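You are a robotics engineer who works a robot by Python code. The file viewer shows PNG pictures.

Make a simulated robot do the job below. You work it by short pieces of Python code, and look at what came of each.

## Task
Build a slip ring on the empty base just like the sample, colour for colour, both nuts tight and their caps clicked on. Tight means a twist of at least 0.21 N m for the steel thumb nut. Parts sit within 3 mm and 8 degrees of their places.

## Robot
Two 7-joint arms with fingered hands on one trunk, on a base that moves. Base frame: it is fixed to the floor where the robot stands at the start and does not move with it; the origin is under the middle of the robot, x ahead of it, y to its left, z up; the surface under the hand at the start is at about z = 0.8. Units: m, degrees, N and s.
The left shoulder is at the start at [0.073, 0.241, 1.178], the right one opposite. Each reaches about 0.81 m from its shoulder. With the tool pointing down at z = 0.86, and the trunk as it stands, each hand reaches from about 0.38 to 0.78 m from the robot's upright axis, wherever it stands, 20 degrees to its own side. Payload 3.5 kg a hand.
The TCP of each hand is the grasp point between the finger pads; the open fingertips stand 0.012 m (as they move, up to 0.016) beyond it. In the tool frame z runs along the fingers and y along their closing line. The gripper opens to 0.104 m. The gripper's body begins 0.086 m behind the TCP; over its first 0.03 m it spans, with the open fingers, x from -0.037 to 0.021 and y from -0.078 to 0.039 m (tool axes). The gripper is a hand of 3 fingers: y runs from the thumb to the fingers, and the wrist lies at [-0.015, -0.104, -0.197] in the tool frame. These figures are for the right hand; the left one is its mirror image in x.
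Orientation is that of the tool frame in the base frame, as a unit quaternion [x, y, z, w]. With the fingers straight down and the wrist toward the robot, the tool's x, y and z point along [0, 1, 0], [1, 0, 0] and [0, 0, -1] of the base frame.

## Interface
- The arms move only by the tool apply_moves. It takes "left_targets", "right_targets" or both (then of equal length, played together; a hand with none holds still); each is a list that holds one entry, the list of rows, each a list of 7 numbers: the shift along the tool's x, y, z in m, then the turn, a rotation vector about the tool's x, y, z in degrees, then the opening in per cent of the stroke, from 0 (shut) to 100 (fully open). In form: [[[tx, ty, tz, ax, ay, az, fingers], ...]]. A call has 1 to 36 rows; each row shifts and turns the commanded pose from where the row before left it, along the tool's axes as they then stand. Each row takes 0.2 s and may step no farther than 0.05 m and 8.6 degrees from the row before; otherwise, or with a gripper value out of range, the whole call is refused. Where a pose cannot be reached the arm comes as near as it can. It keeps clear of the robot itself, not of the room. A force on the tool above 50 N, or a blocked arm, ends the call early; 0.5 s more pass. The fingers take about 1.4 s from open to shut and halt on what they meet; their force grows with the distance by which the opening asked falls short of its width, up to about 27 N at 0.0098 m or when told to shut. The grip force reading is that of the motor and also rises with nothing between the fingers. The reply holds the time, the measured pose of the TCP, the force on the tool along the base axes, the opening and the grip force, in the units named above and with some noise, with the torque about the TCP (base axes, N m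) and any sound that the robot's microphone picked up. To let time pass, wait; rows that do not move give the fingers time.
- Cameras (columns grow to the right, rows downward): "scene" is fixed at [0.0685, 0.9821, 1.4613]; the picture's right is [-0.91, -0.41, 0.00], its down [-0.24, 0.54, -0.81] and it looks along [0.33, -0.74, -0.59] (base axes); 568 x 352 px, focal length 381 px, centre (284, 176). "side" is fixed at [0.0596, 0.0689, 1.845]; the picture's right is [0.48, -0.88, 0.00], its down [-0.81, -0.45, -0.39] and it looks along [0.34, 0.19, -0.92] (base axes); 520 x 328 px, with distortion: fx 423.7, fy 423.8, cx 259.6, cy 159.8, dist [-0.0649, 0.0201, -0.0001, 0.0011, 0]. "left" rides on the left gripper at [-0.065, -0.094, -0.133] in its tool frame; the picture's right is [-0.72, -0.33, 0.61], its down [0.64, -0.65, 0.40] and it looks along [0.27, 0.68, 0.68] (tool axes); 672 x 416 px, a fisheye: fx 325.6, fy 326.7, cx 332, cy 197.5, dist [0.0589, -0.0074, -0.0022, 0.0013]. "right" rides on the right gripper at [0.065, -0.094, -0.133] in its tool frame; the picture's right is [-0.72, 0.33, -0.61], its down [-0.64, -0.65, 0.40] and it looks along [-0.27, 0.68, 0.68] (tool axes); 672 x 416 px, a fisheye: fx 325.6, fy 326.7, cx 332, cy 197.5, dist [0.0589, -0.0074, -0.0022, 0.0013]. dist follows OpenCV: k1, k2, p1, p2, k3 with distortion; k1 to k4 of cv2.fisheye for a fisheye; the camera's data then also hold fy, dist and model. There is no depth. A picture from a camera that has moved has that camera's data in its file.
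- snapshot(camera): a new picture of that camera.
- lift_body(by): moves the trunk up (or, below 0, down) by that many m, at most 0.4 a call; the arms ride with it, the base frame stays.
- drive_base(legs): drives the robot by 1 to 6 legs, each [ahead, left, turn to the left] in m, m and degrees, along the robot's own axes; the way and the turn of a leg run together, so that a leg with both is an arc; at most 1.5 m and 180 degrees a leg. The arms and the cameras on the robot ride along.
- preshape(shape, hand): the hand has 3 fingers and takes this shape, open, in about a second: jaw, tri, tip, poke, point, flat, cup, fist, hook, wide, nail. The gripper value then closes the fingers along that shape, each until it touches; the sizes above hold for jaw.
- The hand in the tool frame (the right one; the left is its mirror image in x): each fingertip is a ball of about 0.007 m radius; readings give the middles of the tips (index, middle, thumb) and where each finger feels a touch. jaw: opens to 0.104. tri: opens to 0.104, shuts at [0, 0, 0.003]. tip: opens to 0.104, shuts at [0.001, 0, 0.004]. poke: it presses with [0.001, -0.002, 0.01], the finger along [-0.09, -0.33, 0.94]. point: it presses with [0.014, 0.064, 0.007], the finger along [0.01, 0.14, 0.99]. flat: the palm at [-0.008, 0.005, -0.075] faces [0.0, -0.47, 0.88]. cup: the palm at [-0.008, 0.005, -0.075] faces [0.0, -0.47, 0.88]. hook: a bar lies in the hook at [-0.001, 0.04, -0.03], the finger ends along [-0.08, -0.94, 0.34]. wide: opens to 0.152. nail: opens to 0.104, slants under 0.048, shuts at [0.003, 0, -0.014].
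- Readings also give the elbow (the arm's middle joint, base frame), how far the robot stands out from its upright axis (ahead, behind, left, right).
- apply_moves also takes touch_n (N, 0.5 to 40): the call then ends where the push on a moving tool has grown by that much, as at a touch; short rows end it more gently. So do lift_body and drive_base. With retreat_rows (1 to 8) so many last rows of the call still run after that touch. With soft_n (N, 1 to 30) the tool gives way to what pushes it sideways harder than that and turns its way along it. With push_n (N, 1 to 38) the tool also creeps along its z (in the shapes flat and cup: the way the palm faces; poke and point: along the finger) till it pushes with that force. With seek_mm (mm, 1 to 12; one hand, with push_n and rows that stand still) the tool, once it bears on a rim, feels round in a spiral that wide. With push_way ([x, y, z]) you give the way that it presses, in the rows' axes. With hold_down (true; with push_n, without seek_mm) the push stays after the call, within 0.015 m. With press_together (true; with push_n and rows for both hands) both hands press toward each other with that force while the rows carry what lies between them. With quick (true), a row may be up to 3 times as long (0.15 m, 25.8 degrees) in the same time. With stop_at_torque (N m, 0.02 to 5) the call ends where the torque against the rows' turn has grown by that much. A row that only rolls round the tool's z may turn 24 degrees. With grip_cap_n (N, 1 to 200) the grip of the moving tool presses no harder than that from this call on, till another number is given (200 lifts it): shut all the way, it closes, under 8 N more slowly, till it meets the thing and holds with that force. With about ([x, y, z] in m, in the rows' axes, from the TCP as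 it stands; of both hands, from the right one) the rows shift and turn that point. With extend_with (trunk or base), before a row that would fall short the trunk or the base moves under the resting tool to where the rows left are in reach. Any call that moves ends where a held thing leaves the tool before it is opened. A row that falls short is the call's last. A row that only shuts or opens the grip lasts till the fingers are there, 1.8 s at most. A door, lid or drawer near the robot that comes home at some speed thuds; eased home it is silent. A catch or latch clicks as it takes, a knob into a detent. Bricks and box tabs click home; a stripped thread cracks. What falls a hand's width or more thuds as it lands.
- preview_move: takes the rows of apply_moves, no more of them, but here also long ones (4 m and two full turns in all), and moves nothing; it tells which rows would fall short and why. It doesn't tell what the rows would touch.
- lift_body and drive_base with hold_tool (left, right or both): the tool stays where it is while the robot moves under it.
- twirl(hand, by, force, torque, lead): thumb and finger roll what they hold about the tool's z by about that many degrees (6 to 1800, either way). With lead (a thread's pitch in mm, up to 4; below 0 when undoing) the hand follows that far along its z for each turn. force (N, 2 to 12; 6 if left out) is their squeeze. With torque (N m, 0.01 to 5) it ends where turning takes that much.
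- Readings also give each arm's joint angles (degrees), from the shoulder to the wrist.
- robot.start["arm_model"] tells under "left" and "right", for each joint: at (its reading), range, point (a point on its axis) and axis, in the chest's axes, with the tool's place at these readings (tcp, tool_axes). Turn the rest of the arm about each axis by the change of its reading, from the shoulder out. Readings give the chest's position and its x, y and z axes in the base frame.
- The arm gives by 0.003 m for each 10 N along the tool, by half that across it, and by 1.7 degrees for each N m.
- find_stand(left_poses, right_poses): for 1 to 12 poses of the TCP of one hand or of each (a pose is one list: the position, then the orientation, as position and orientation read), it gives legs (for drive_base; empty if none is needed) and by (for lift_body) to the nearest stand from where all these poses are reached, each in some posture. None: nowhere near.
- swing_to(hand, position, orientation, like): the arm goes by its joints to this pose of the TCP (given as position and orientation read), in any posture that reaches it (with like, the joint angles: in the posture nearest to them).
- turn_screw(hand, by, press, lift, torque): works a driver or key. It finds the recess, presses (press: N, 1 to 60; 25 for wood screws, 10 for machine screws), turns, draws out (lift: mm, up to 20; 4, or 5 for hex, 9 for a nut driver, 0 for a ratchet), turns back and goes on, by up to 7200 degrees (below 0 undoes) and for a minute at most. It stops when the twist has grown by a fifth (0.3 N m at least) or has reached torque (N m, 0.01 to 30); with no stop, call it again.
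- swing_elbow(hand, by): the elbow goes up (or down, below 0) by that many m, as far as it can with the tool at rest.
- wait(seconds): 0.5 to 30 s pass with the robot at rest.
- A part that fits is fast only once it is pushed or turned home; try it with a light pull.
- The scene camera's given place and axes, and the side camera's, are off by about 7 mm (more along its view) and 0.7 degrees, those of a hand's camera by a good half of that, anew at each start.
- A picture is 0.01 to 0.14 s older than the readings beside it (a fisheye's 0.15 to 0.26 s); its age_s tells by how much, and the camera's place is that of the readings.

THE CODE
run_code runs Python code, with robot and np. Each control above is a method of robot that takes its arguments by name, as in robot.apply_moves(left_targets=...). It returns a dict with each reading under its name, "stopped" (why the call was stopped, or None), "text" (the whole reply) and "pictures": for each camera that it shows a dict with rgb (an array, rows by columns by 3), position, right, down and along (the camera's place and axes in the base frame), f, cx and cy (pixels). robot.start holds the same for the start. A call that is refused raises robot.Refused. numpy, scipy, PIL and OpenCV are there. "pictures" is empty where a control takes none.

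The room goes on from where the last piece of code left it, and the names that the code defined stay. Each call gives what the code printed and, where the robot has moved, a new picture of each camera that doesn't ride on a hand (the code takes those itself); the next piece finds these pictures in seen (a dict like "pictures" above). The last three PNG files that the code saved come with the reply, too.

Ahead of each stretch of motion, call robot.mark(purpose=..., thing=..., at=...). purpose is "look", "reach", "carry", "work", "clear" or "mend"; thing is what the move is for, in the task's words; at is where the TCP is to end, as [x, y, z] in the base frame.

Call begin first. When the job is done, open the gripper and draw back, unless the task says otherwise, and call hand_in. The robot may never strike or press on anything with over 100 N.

Request:
begin()

```text
The code runs in /workdir/runs/start0.
time_s: 0.0
left_position: [0.304, 0.4599, 1.0844]
left_orientation: [0.707, 0.707, 0.0, 0.0]
left_contact_force: [1.1, -0.5, 0.5]
left_ft_torque: [-0.02, 0.01, 0.01]
left_opening: 0.1035
left_gripper_force: 0.0
left_shape: jaw
left_fingertips: [[-0.0063, 0.0578, 0.0035], [0.0113, 0.0581, 0.0048], [-0.0007, -0.0589, 0.0016]]
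left_joint angles: [-13.1, 60.4, 72.0, 132.6, 85.4, -107.3, 14.8]
left_elbow: [0.0355, 0.5157, 1.0597]
right_position: [0.4702, 0.052, 1.1562]
right_orientation: [0.707, 0.707, 0.0, 0.0]
right_contact_force: [0.8, -0.6, -0.1]
right_ft_torque: [0.02, -0.03, -0.01]
right_opening: 0.1036
right_gripper_force: 0.1
right_shape: jaw
right_fingertips: [[0.0063, 0.058, 0.0029], [-0.0109, 0.0586, 0.0043], [-0.0002, -0.0588, 0.0026]]
right_joint angles: [105.3, -0.6, -63.1, 93.4, 58.1, -115.2, 79.3]
right_elbow: [0.3725, -0.2115, 1.2271]
trunk travel left (down, up): [-0.275, 0.479]
robot x, y, heading: [-0.0017, 0.0029, -0.2]
stands out: [0.546, 0.24, 0.578, 0.303]
chest position: [0.0532, -0.0018, 1.1803]
chest axes: [[0.989, 0.0, -0.1482], [0.0, 1.0, 0.0], [0.1482, 0.0, 0.989]]
at 0 s; pictures: scene, side
```

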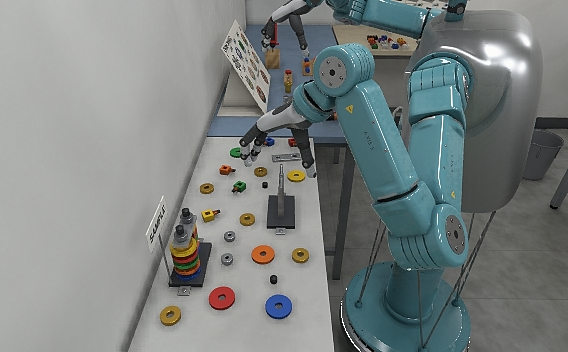

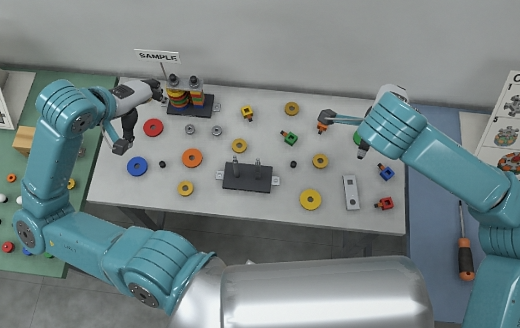

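```python
from PIL import Image
import cv2, json
print(robot.start.keys())
print(robot.start['text'])
def save(p,name,scale=2,box=None):
    im=Image.fromarray(p['rgb'])
    if box: im=im.crop(box)
    im=im.resize((int(im.width*scale),int(im.height*scale)),Image.LANCZOS); im.save(name)
P={c:robot.snapshot(camera=c) for c in ['scene','side','left','right']}
print(P['side'].keys())
print({k:v for k,v in P['left'].items() if k!='pictures'})
```

```text
dict_keys(['stopped', 'text', 'time_s', 'left_position', 'left_orientation', 'left_contact_force', 'left_ft_torque', 'left_opening', 'left_gripper_force', 'left_shape', 'left_fingertips', 'left_joint angles', 'left_elbow', 'right_position', 'right_orientation', 'right_contact_force', 'right_ft_torque', 'right_opening', 'right_gripper_force', 'right_shape', 'right_fingertips', 'right_joint angles', 'right_elbow', 'trunk travel left (down, up)', 'robot x, y, heading', 'stands out', 'chest position', 'chest axes', 'pictures', 'arm_model'])
time_s: 0.0
left_position: [0.304, 0.4599, 1.0844]
left_orientation: [0.707, 0.707, 0.0, 0.0]
left_contact_force: [1.1, -0.5, 0.5]
left_ft_torque: [-0.02, 0.01, 0.01]
left_opening: 0.1035
left_gripper_force: 0.0
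left_shape: jaw
left_fingertips: [[-0.0063, 0.0578, 0.0035], [0.0113, 0.0581, 0.0048], [-0.0007, -0.0589, 0.0016]]
left_joint angles: [-13.1, 60.4, 72.0, 132.6, 85.4, -107.3, 14.8]
left_elbow: [0.0355, 0.5157, 1.0597]
right_position: [0.4702, 0.052, 1.1562]
right_orientation: [0.707, 0.707, 0.0, 0.0]
right_contact_force: [0.8, -0.6, -0.1]
right_ft_torque: [0.02, -0.03, -0.01]
right_opening: 0.1036
right_gripper_force: 0.1
right_shape: jaw
right_fingertips: [[0.0063, 0.058, 0.0029], [-0.0109, 0.0586, 0.0043], [-0.0002, -0.0588, 0.0026]]
right_joint angles: [105.3, -0.6, -63.1, 93.4, 58.1, -115.2, 79.3]
right_elbow: [0.3725, -0.2115, 1.2271]
trunk travel left (down, up): [-0.275, 0.479]
robot x, y, heading: [-0.0017, 0.0029, -0.2]
stands out: [0.546, 0.24, 0.578, 0.303]
chest position: [0.0532, -0.0018, 1.1803]
chest axes: [[0.989, 0.0, -0.1482], [0.0, 1.0, 0.0], [0.1482, 0.0, 0.989]]
dict_keys(['stopped', 'text', 'taken', 'pictures'])
{'stopped': None, 'text': 'taken', 'taken': ''}
at 0 s; pictures: none, as the robot has not moved
```

```python
def snap(c): return robot.snapshot(camera=c)['pictures'][c]
P={c:P[c]['pictures'][c] for c in P}
for c in P: print(c,{k:v for k,v in P[c].items() if k!='rgb'})
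save(P['left'],'a.png',2); save(P['right'],'b.png',2); save(P['side'],'c.png',4,(90,40,430,240))
print(robot.start['arm_model'])
```

```text
scene {'position': array([0.0685, 0.9821, 1.4613]), 'right': array([-0.9126, -0.4087,  0.    ]), 'down': array([-0.2415,  0.5391, -0.8069]), 'along': array([ 0.3298, -0.7364, -0.5907]), 'f': 381.0, 'cx': 284.0, 'cy': 176.0, 'age_s': 0.048}
side {'position': array([0.0596, 0.0689, 1.845 ]), 'right': array([ 0.4838, -0.8752,  0.    ]), 'down': array([-0.8074, -0.4464, -0.3857]), 'along': array([ 0.3376,  0.1866, -0.9226]), 'f': 423.7, 'cx': 259.6, 'cy': 159.8, 'fy': 423.8, 'dist': array([-0.0649,  0.0201, -0.0001,  0.0011,  0.    ]), 'model': 'radial', 'age_s': 0.029}
left {'position': array([0.2086, 0.3949, 1.2181]), 'right': array([-0.3249, -0.7198, -0.6134]), 'down': array([-0.6524,  0.6402, -0.4056]), 'along': array([ 0.6846,  0.2684, -0.6776]), 'f': 325.6, 'cx': 332.0, 'cy': 197.5, 'fy': 326.7, 'dist': array([ 0.0589, -0.0074, -0.0022,  0.0013]), 'model': 'fisheye', 'age_s': 0.175}
right {'position': array([0.3742, 0.1166, 1.2901]), 'right': array([ 0.3267, -0.7188,  0.6137]), 'down': array([-0.6529, -0.6411, -0.4034]), 'along': array([ 0.6835, -0.2689, -0.6787]), 'f': 325.6, 'cx': 332.0, 'cy': 197.5, 'fy': 326.7, 'dist': array([ 0.0589, -0.0074, -0.0022,  0.0013]), 'model': 'fisheye', 'age_s': 0.186}
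{'left': {'at': [-13.05, 60.4, 71.95, 132.63, 85.4, -107.27, 14.77], 'range': [[-66.0, 170.0], [-23.0, 147.0], [-147.0, 147.0], [2.0, 144.0], [-164.0, 164.0], [-115.0, 115.0], [-172.0, 172.0]], 'point': [[0.02, 0.1735, 0.0], [0.02, 0.2405, 0.0], [0.0099, 0.3192, -0.0435], [0.0004, 0.5163, -0.124], [0.0463, 0.5221, -0.0426], [0.1286, 0.476, 0.1215], [0.1679, 0.476, 0.083]], 'axis': [[0.0, -1.0, 0.0], [0.9742, 0.0, -0.2259], [0.1116, -0.8695, 0.4811], [0.8654, -0.153, -0.4772], [-0.435, 0.2433, -0.8669], [-0.1786, -0.967, -0.1818], [-0.7136, 0.0001, 0.7005]], 'slides': [False, False, False, False, False, False, False], 'tcp': [0.2612, 0.4609, -0.0581], 'tool_axes': [[0.0, 1.0, -0.0001], [0.9889, 0.0, 0.1483], [0.1483, -0.0001, -0.9889]]}, 'right': {'at': [105.33, -0.56, -63.05, 93.41, 58.09, -115.17, 79.26], 'range': [[-66.0, 170.0], [-23.0, 147.0], [-147.0, 147.0], [2.0, 144.0], [-164.0, 164.0], [-115.0, 115.0], [-172.0, 172.0]], 'point': [[0.02, -0.1735, 0.0], [0.02, -0.2405, 0.0], [0.1073, -0.2396, 0.0239], [0.3072, -0.212, 0.0922], [0.3181, -0.131, 0.1378], [0.283, 0.0374, 0.217], [0.3223, 0.0374, 0.1784]], 'axis': [[0.0, -1.0, 0.0], [0.2644, 0.0, -0.9644], [0.9644, 0.0097, 0.2644], [-0.2314, -0.4531, 0.8609], [-0.1853, 0.8892, 0.4182], [0.6884, -0.1863, 0.701], [0.7135, 0.0, -0.7006]], 'slides': [False, False, False, False, False, False, False], 'tcp': [0.4156, 0.0525, 0.0374], 'tool_axes': [[0.0, 1.0, 0.0], [0.989, 0.0, 0.1482], [0.1482, 0.0, -0.989]]}}
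at 0 s; pictures: a.png, b.png, c.png
```

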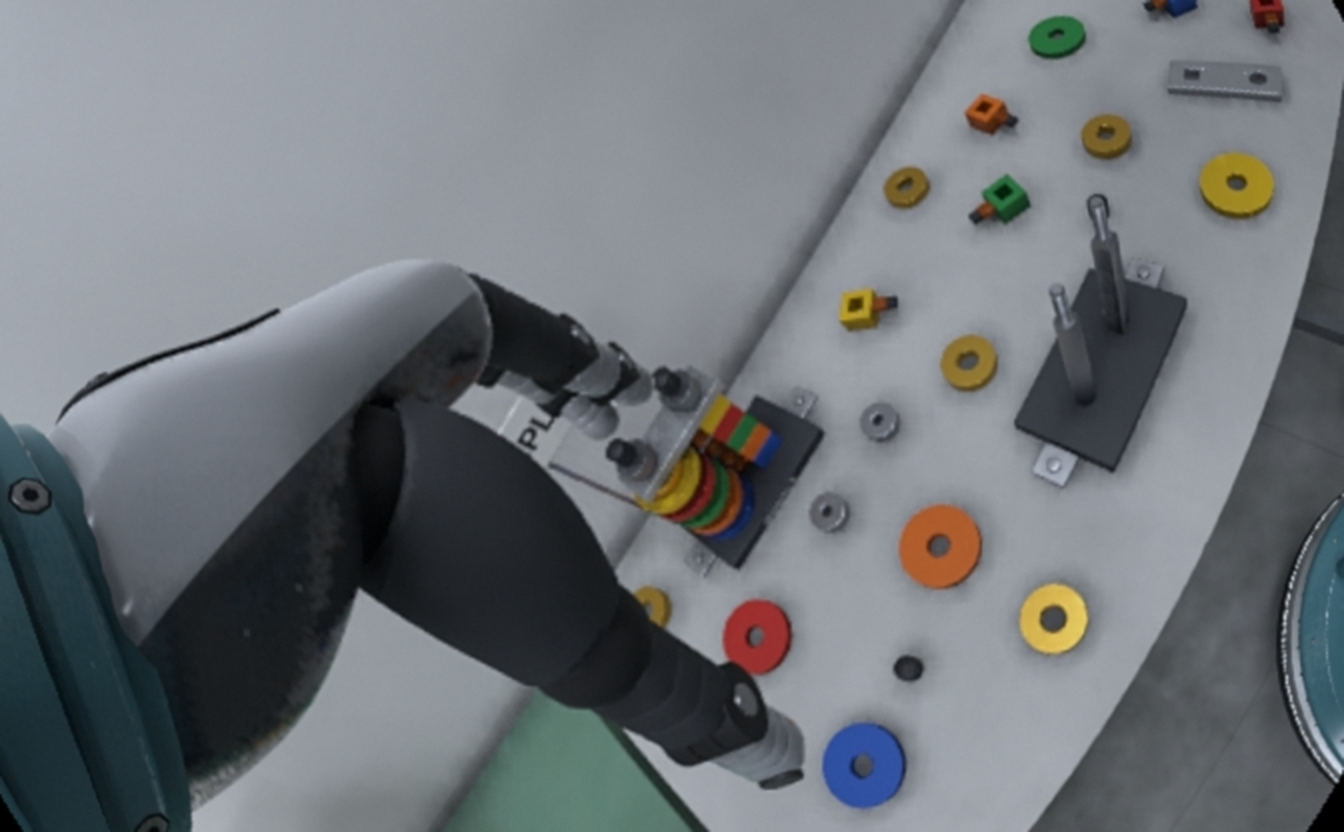

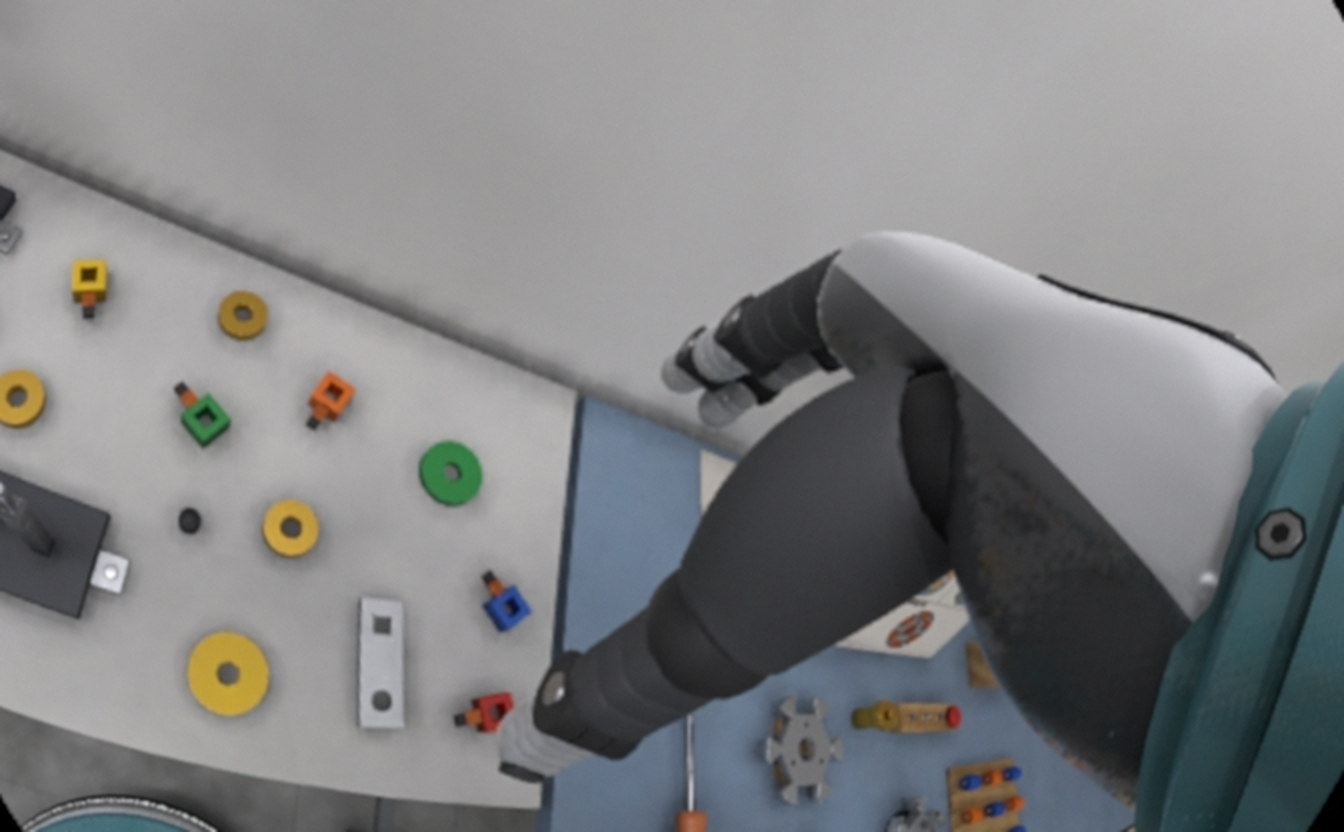

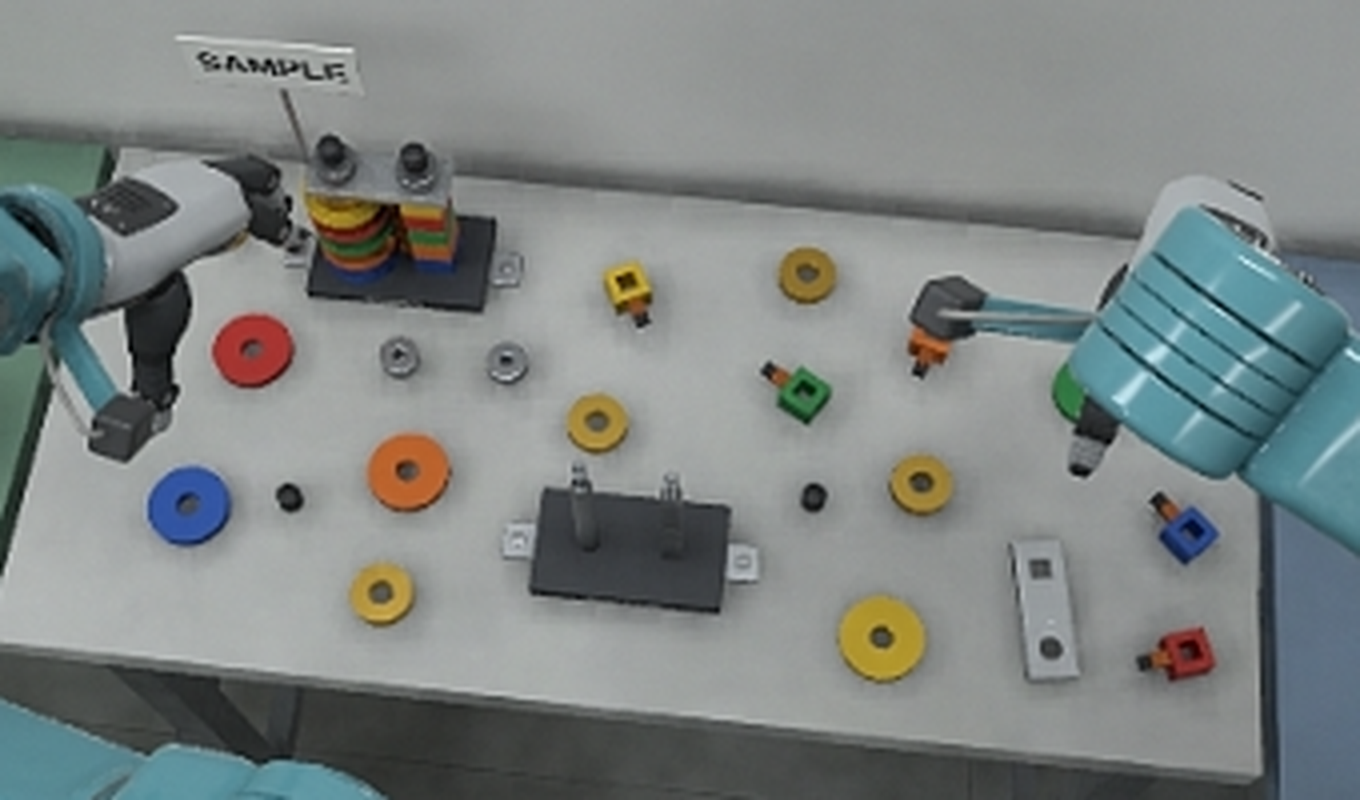

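```python
def avg(c,n=8):
    ps=[snap(c) for _ in range(n)]
    p=dict(ps[0]); p['rgb']=np.clip(np.mean([q['rgb'].astype(float) for q in ps],0).round(),0,255).astype(np.uint8)
    for k in ['position','right','down','along']: p[k]=np.mean([q[k] for q in ps],0)
    return p
A0={c:avg(c) for c in ['scene','side','left','right']}
save(A0['scene'],'a.png',9,(140,195,240,305)); save(A0['left'],'b.png',9,(285,170,425,295)); save(A0['side'],'c.png',12,(150,65,240,130))
```

```text
at 0 s; pictures: a.png, b.png, c.png
```

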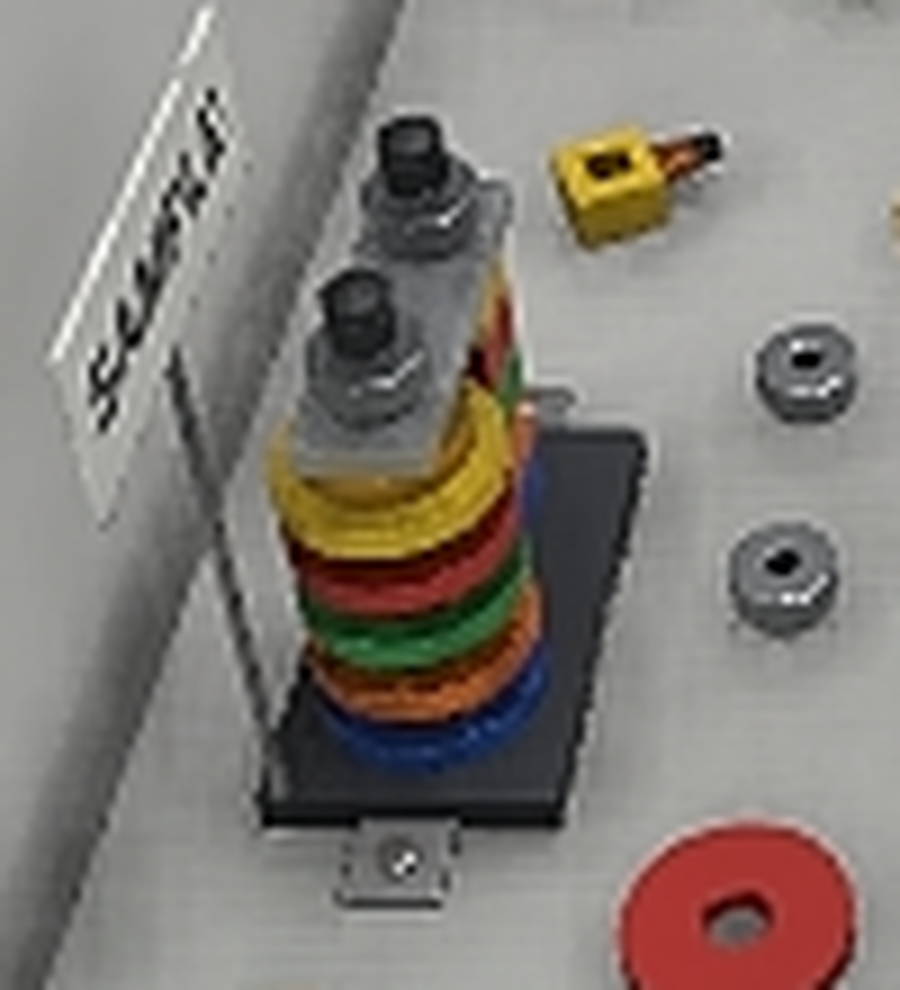

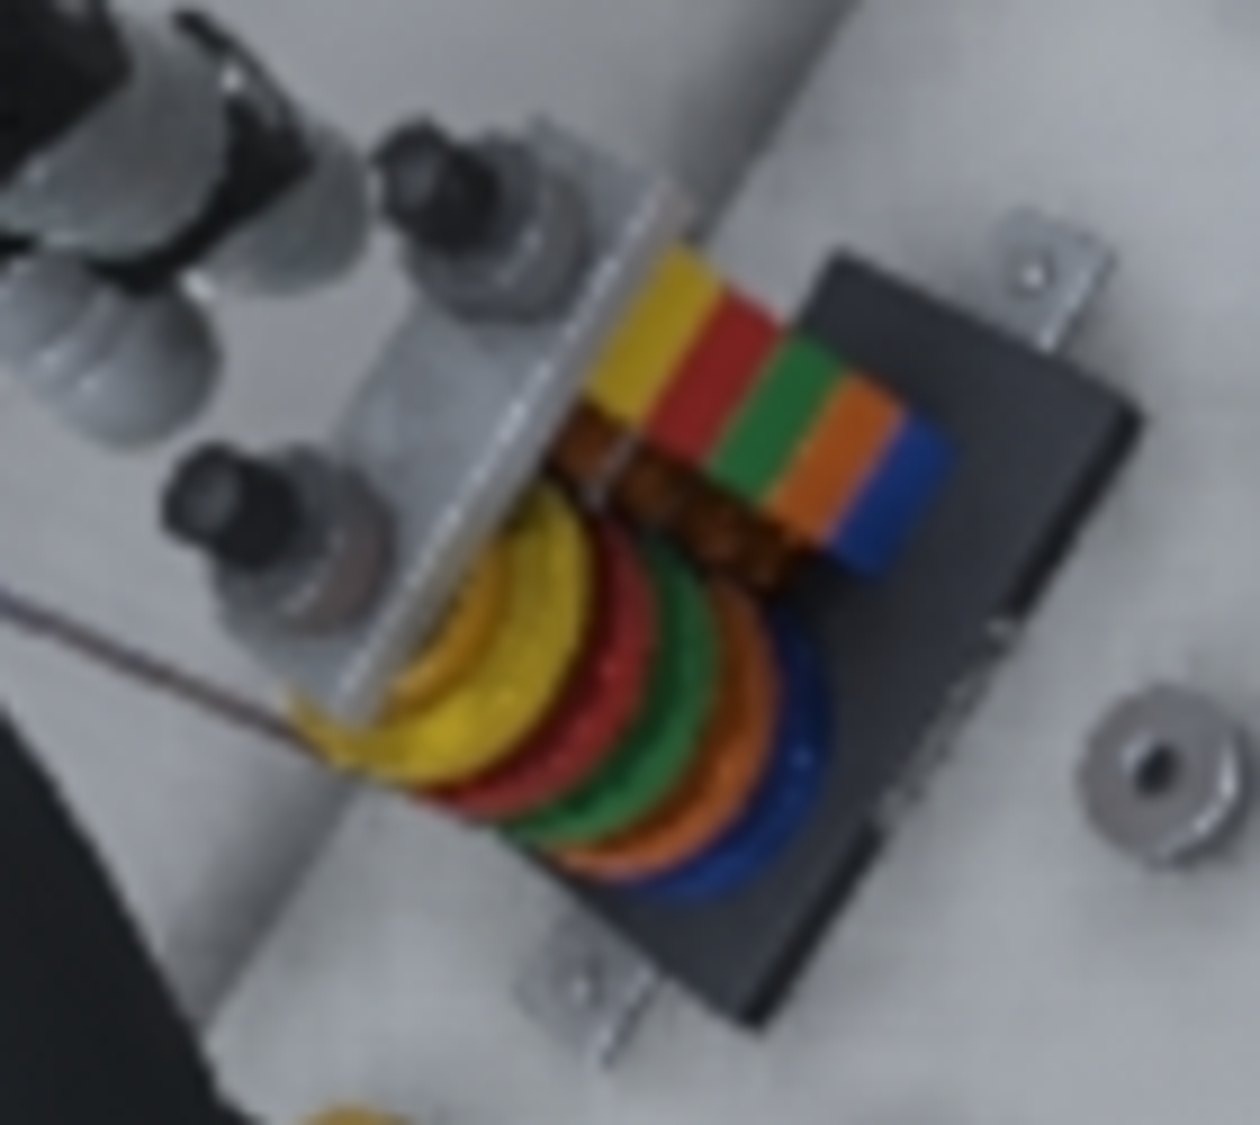

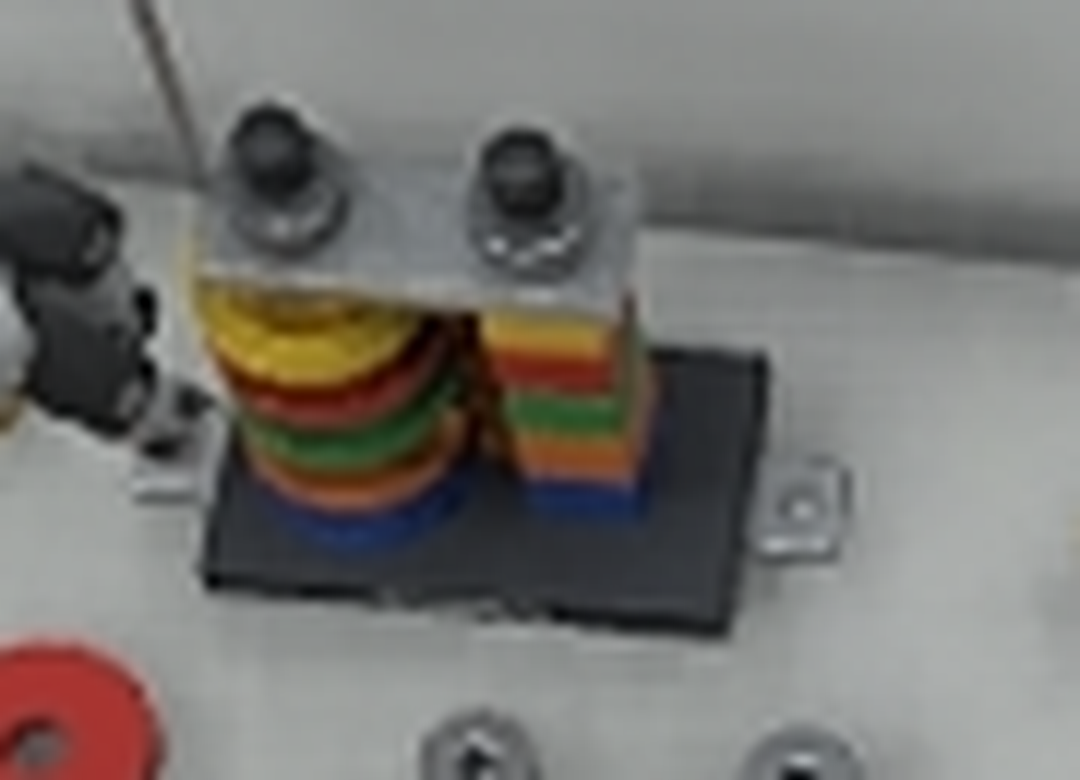

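```python
from scipy.spatial.transform import Rotation as Rot
from scipy.optimize import least_squares
np.set_printoptions(precision=4,suppress=True,linewidth=160)
def camR(p):
    M=np.array([p['right'],p['down'],p['along']],float)
    u,_,vt=np.linalg.svd(M); return u@vt
def proj(p,X):
    X=np.asarray(X,float); sh=X.shape[:-1]; X=X.reshape(-1,3)
    c=(X-p['position'])@camR(p).T
    m=p.get('model'); fy=p.get('fy',p['f'])
    if m=='fisheye':
        r=np.hypot(c[:,0],c[:,1]); th=np.arctan2(r,c[:,2]); k=p['dist']
        td=th*(1+k[0]*th**2+k[1]*th**4+k[2]*th**6+k[3]*th**8)
        s=td/np.maximum(r,1e-12); x=c[:,0]*s; y=c[:,1]*s
    else:
        x=c[:,0]/c[:,2]; y=c[:,1]/c[:,2]
        if m=='radial':
            k1,k2,p1,p2,k3=p['dist']; r2=x*x+y*y; s=1+k1*r2+k2*r2**2+k3*r2**3
            x,y=x*s+2*p1*x*y+p2*(r2+2*x*x), y*s+p1*(r2+2*y*y)+2*p2*x*y
    return np.stack([p['f']*x+p['cx'],fy*y+p['cy']],-1).reshape(sh+(2,))
def ray(p,uv):
    uv=np.asarray(uv,float).reshape(-1,1,2); m=p.get('model'); fy=p.get('fy',p['f'])
    K=np.array([[p['f'],0,p['cx']],[0,fy,p['cy']],[0,0,1]])
    if m=='fisheye': n=cv2.fisheye.undistortPoints(uv,K,np.array(p['dist']))
    elif m=='radial': n=cv2.undistortPoints(uv,K,np.array(p['dist']))
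    else: n=cv2.undistortPoints(uv,K,None)
    n=n.reshape(-1,2); d=np.c_[n,np.ones(len(n))]@camR(p)
    return d/np.linalg.norm(d,axis=1,keepdims=True)
def onz(p,uv,z):
    d=ray(p,uv); t=(z-p['position'][2])/d[:,2]; r=p['position']+d*t[:,None]
    return r[0] if len(r)==1 else r
def tri(obs):
    Am=np.zeros((3,3)); b=np.zeros(3)
    for p,uv in obs:
        d=ray(p,uv)[0]; M=np.eye(3)-np.outer(d,d); Am+=M; b+=M@p['position']
    X=np.linalg.solve(Am,b); return X,[np.round(proj(p,X)-uv,1) for p,uv in obs]
def S(u,v): return (90+u/4-.5,40+v/4-.5)
def H(u,v): return (u/2-.5,v/2-.5)
obs={
'dblue':dict(side=S(189,503),left=H(863,765),scene=(278.5,306)),
'dorange':dict(side=S(408,469),left=H(939,545),scene=(263,253.5)),
'dred':dict(side=S(253,347),left=H(756,635),scene=(222,297)),
'dyellow':dict(side=S(882,637),left=H(1237,182),right=H(228,673),scene=(296,175)),
'dgreen':dict(left=H(1057,34),right=H(451,472)),
'r1':dict(side=S(381,592),left=H(1054,618),scene=(300.5,254.5)),
'r2':dict(side=S(597,421),left=H(968,360),right=H(18,397),scene=(247,218)),
'r3':dict(side=S(807,272),left=H(905,184),right=H(243,313),scene=(206.5,187)),
'r4':dict(side=S(921,482),left=H(1106,132),right=H(291,527),scene=(260.5,171)),
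}
for k,o in obs.items(): print(k,*tri([(A0[c],uv) for c,uv in o.items()]))
```

```text
dblue [0.2689 0.5593 0.7924] [array([1. , 1.3]), array([-3.9,  0.2]), array([ 0.5, -0.1])]
dorange [0.3633 0.4425 0.7902] [array([1.6, 1.1]), array([-4. ,  2.8]), array([ 0.2, -0.8])]
dred [0.3875 0.5878 0.7925] [array([1.2, 1.2]), array([-2.3,  1.7]), array([-0.7, -0.5])]
dyellow [0.4094 0.112  0.7936] [array([0.4, 1.1]), array([-4.6,  7.9]), array([ 3.1, -4.1]), array([ 2.8, -3.2])]
dgreen [0.623  0.0656 0.819 ] [array([0.1, 0. ]), array([ 0. , -0.2])]
r1 [0.2799 0.4102 0.7919] [array([1.7, 1.2]), array([-5.9,  2.3]), array([ 1. , -0.8])]
r2 [0.4523 0.3497 0.7967] [array([0.3, 1.1]), array([-3.8,  6.1]), array([ 3.8, -1.5]), array([ 1.5, -2.3])]
r3 [0.6257 0.2779 0.7949] [array([0.5, 1. ]), array([-2.4,  6.6]), array([ 2.8, -0.5]), array([ 0.8, -2.8])]
r4 [0.5201 0.1364 0.7928] [array([0.7, 1.2]), array([-3.6,  8.4]), array([ 2.7, -2.5]), array([ 1.8, -3.4])]
at 0 s; pictures: none, as the robot has not moved
```

```python
from PIL import ImageDraw
def ortho(p,c,half,z,res=0.0005,ang=0,grid=None):
    # image up = direction ang (deg from +x), image left = ang+90
    a=np.radians(ang); ex=np.array([np.cos(a),np.sin(a)]); ey=np.array([-np.sin(a),np.cos(a)])
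    hw,hh=(half,half) if np.isscalar(half) else half
    W=int(2*hw/res); Hh=int(2*hh/res)
    u,v=np.meshgrid((np.arange(W)+.5)*res-hw,(np.arange(Hh)+.5)*res-hh)
    XY=np.array(c[:2])-v[...,None]*ex-u[...,None]*ey
    uv=proj(p,np.dstack([XY,np.full(u.shape,z)])).astype(np.float32)
    return cv2.remap(p['rgb'],uv[...,0],uv[...,1],cv2.INTER_CUBIC)
for c,n in [('side','a.png'),('left','b.png'),('right','c.png')]:
    Image.fromarray(ortho(A0[c],(0.45,0.3),(0.46,0.22),0.793,0.0006,ang=25)).save(n)
```

```text
at 0 s; pictures: a.png, b.png, c.png
```

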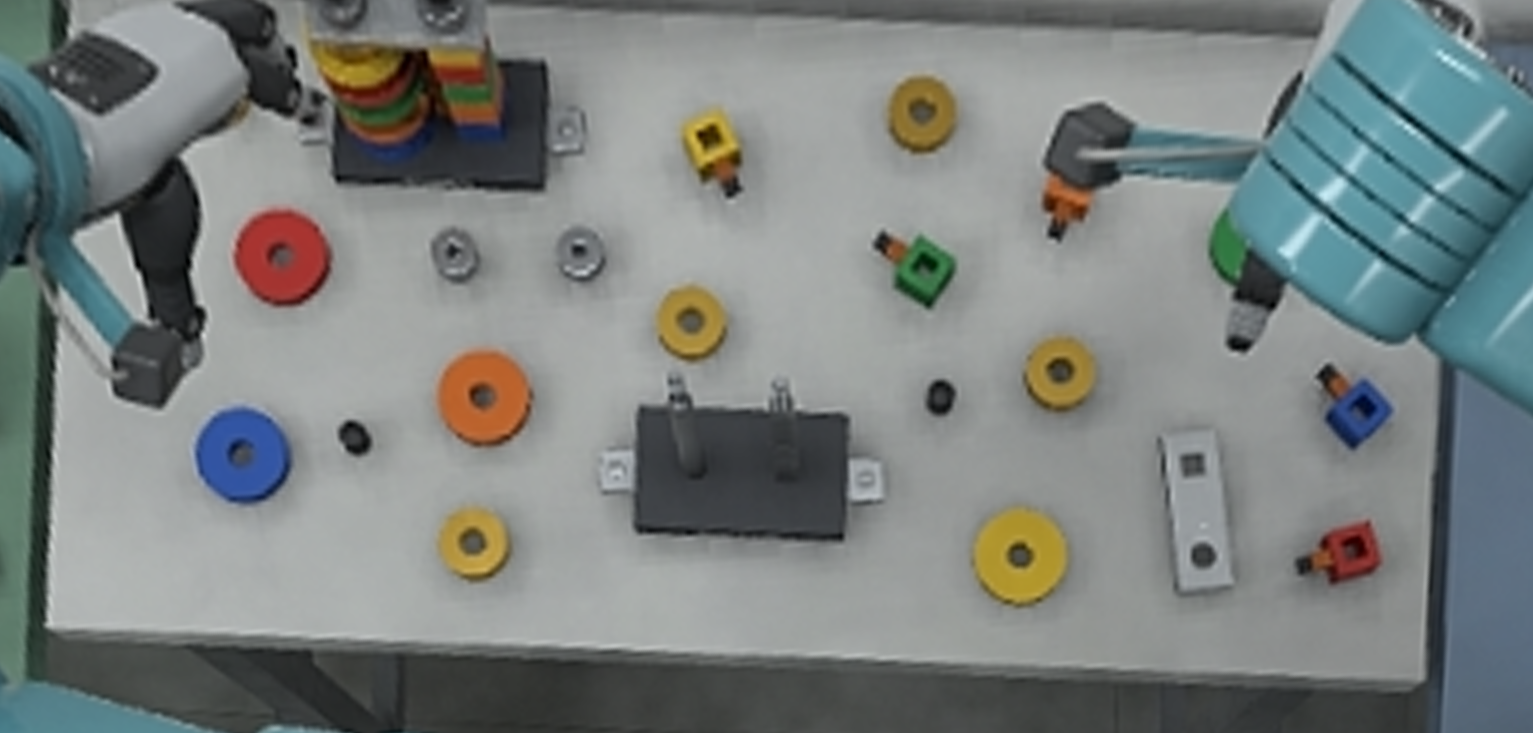

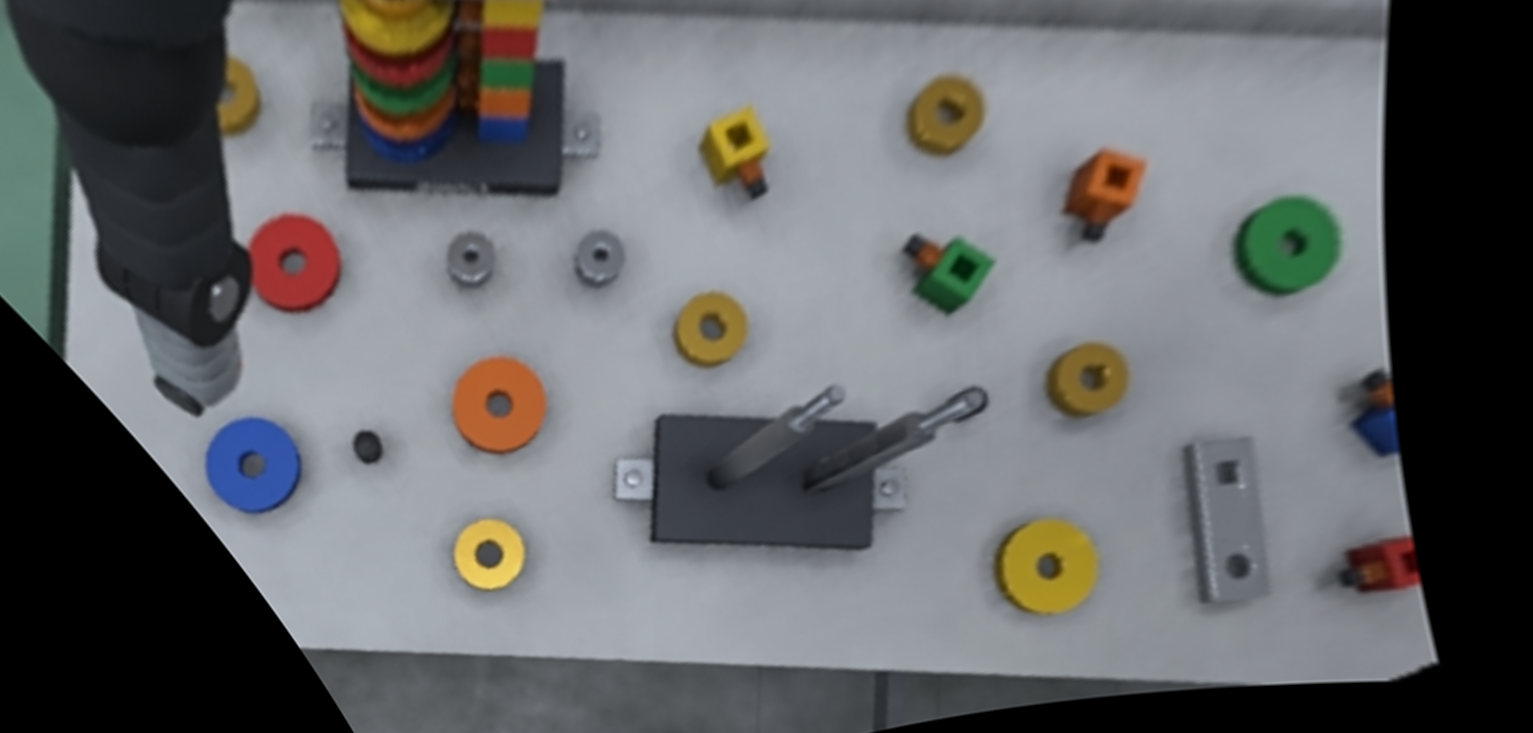

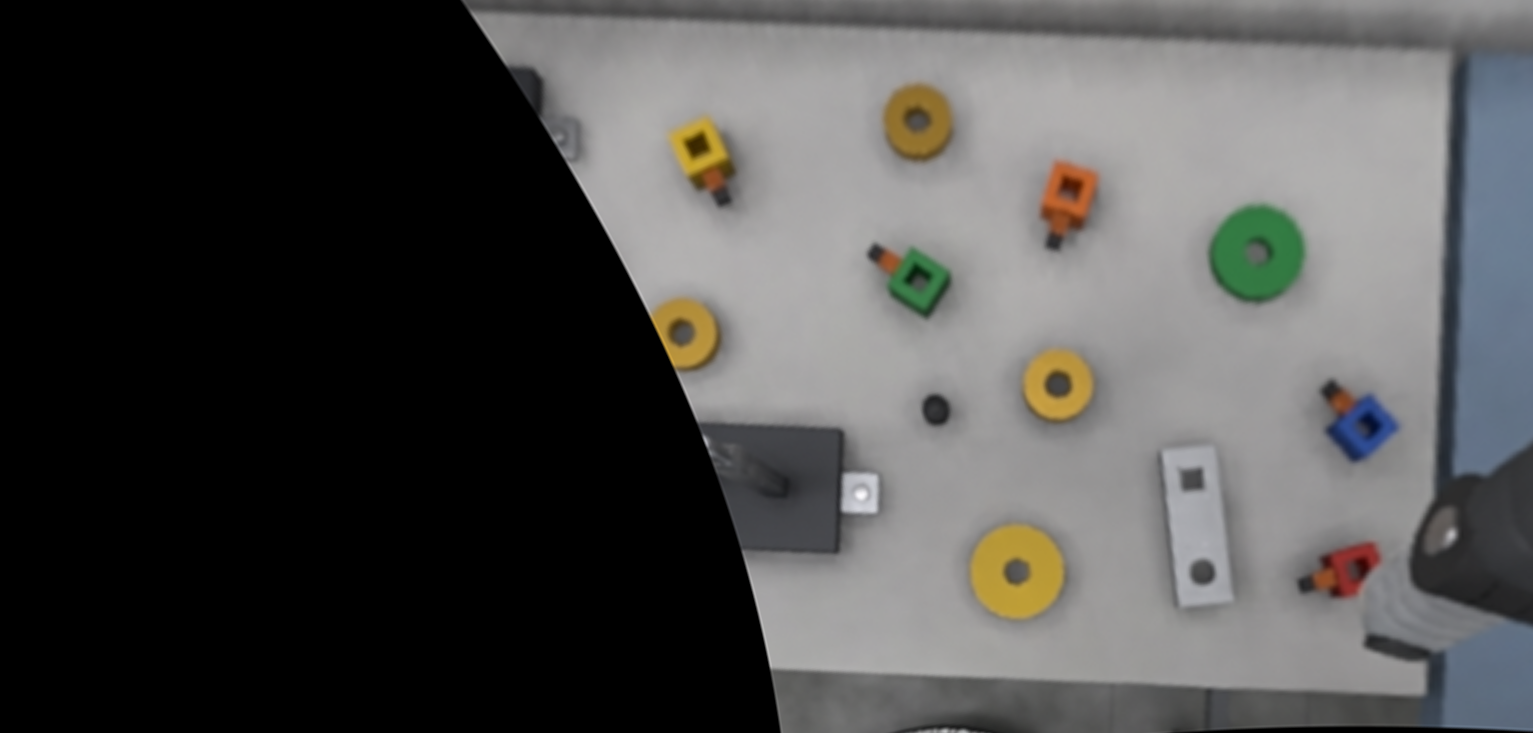

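```python
def zoom(p,box,s,name=None,step=10,gain=1.0,draw=None):
    x0,y0,x1,y1=box
    W=int((x1-x0)*s); Hh=int((y1-y0)*s)
    u,v=np.meshgrid(x0+(np.arange(W))/s,y0+(np.arange(Hh))/s)
    im=cv2.remap(p['rgb'],u.astype(np.float32),v.astype(np.float32),cv2.INTER_CUBIC)
    if gain!=1: im=(255*(im/255.)**(1/gain)).astype(np.uint8)
    im=Image.fromarray(im); d=ImageDraw.Draw(im)
    if step:
        for x in range(int(np.ceil(x0/step)*step),int(x1),step):
            d.line([((x-x0)*s,0),((x-x0)*s,8)],fill=(255,255,0)); d.text(((x-x0)*s+2,8),str(x),fill=(255,255,0))
        for y in range(int(np.ceil(y0/step)*step),int(y1),step):
            d.line([(0,(y-y0)*s),(8,(y-y0)*s)],fill=(255,255,0)); d.text((10,(y-y0)*s-5),str(y),fill=(255,255,0))
    if draw is not None:
        for pts in draw:
            for q in np.asarray(pts).reshape(-1,2):
                X,Y=(q[0]-x0)*s,(q[1]-y0)*s
                d.ellipse([X-1,Y-1,X+1,Y+1],fill=(0,255,255))
    if name: im.save(name)
    return im
zoom(A0['left'],(490,85,610,250),8,'a.png',gain=1.3); zoom(A0['scene'],(220,145,320,245),10,'b.png',gain=1.3); zoom(A0['side'],(205,140,295,200),12,'c.png',gain=1.3)
```

```text
at 0 s; pictures: a.png, b.png, c.png
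```

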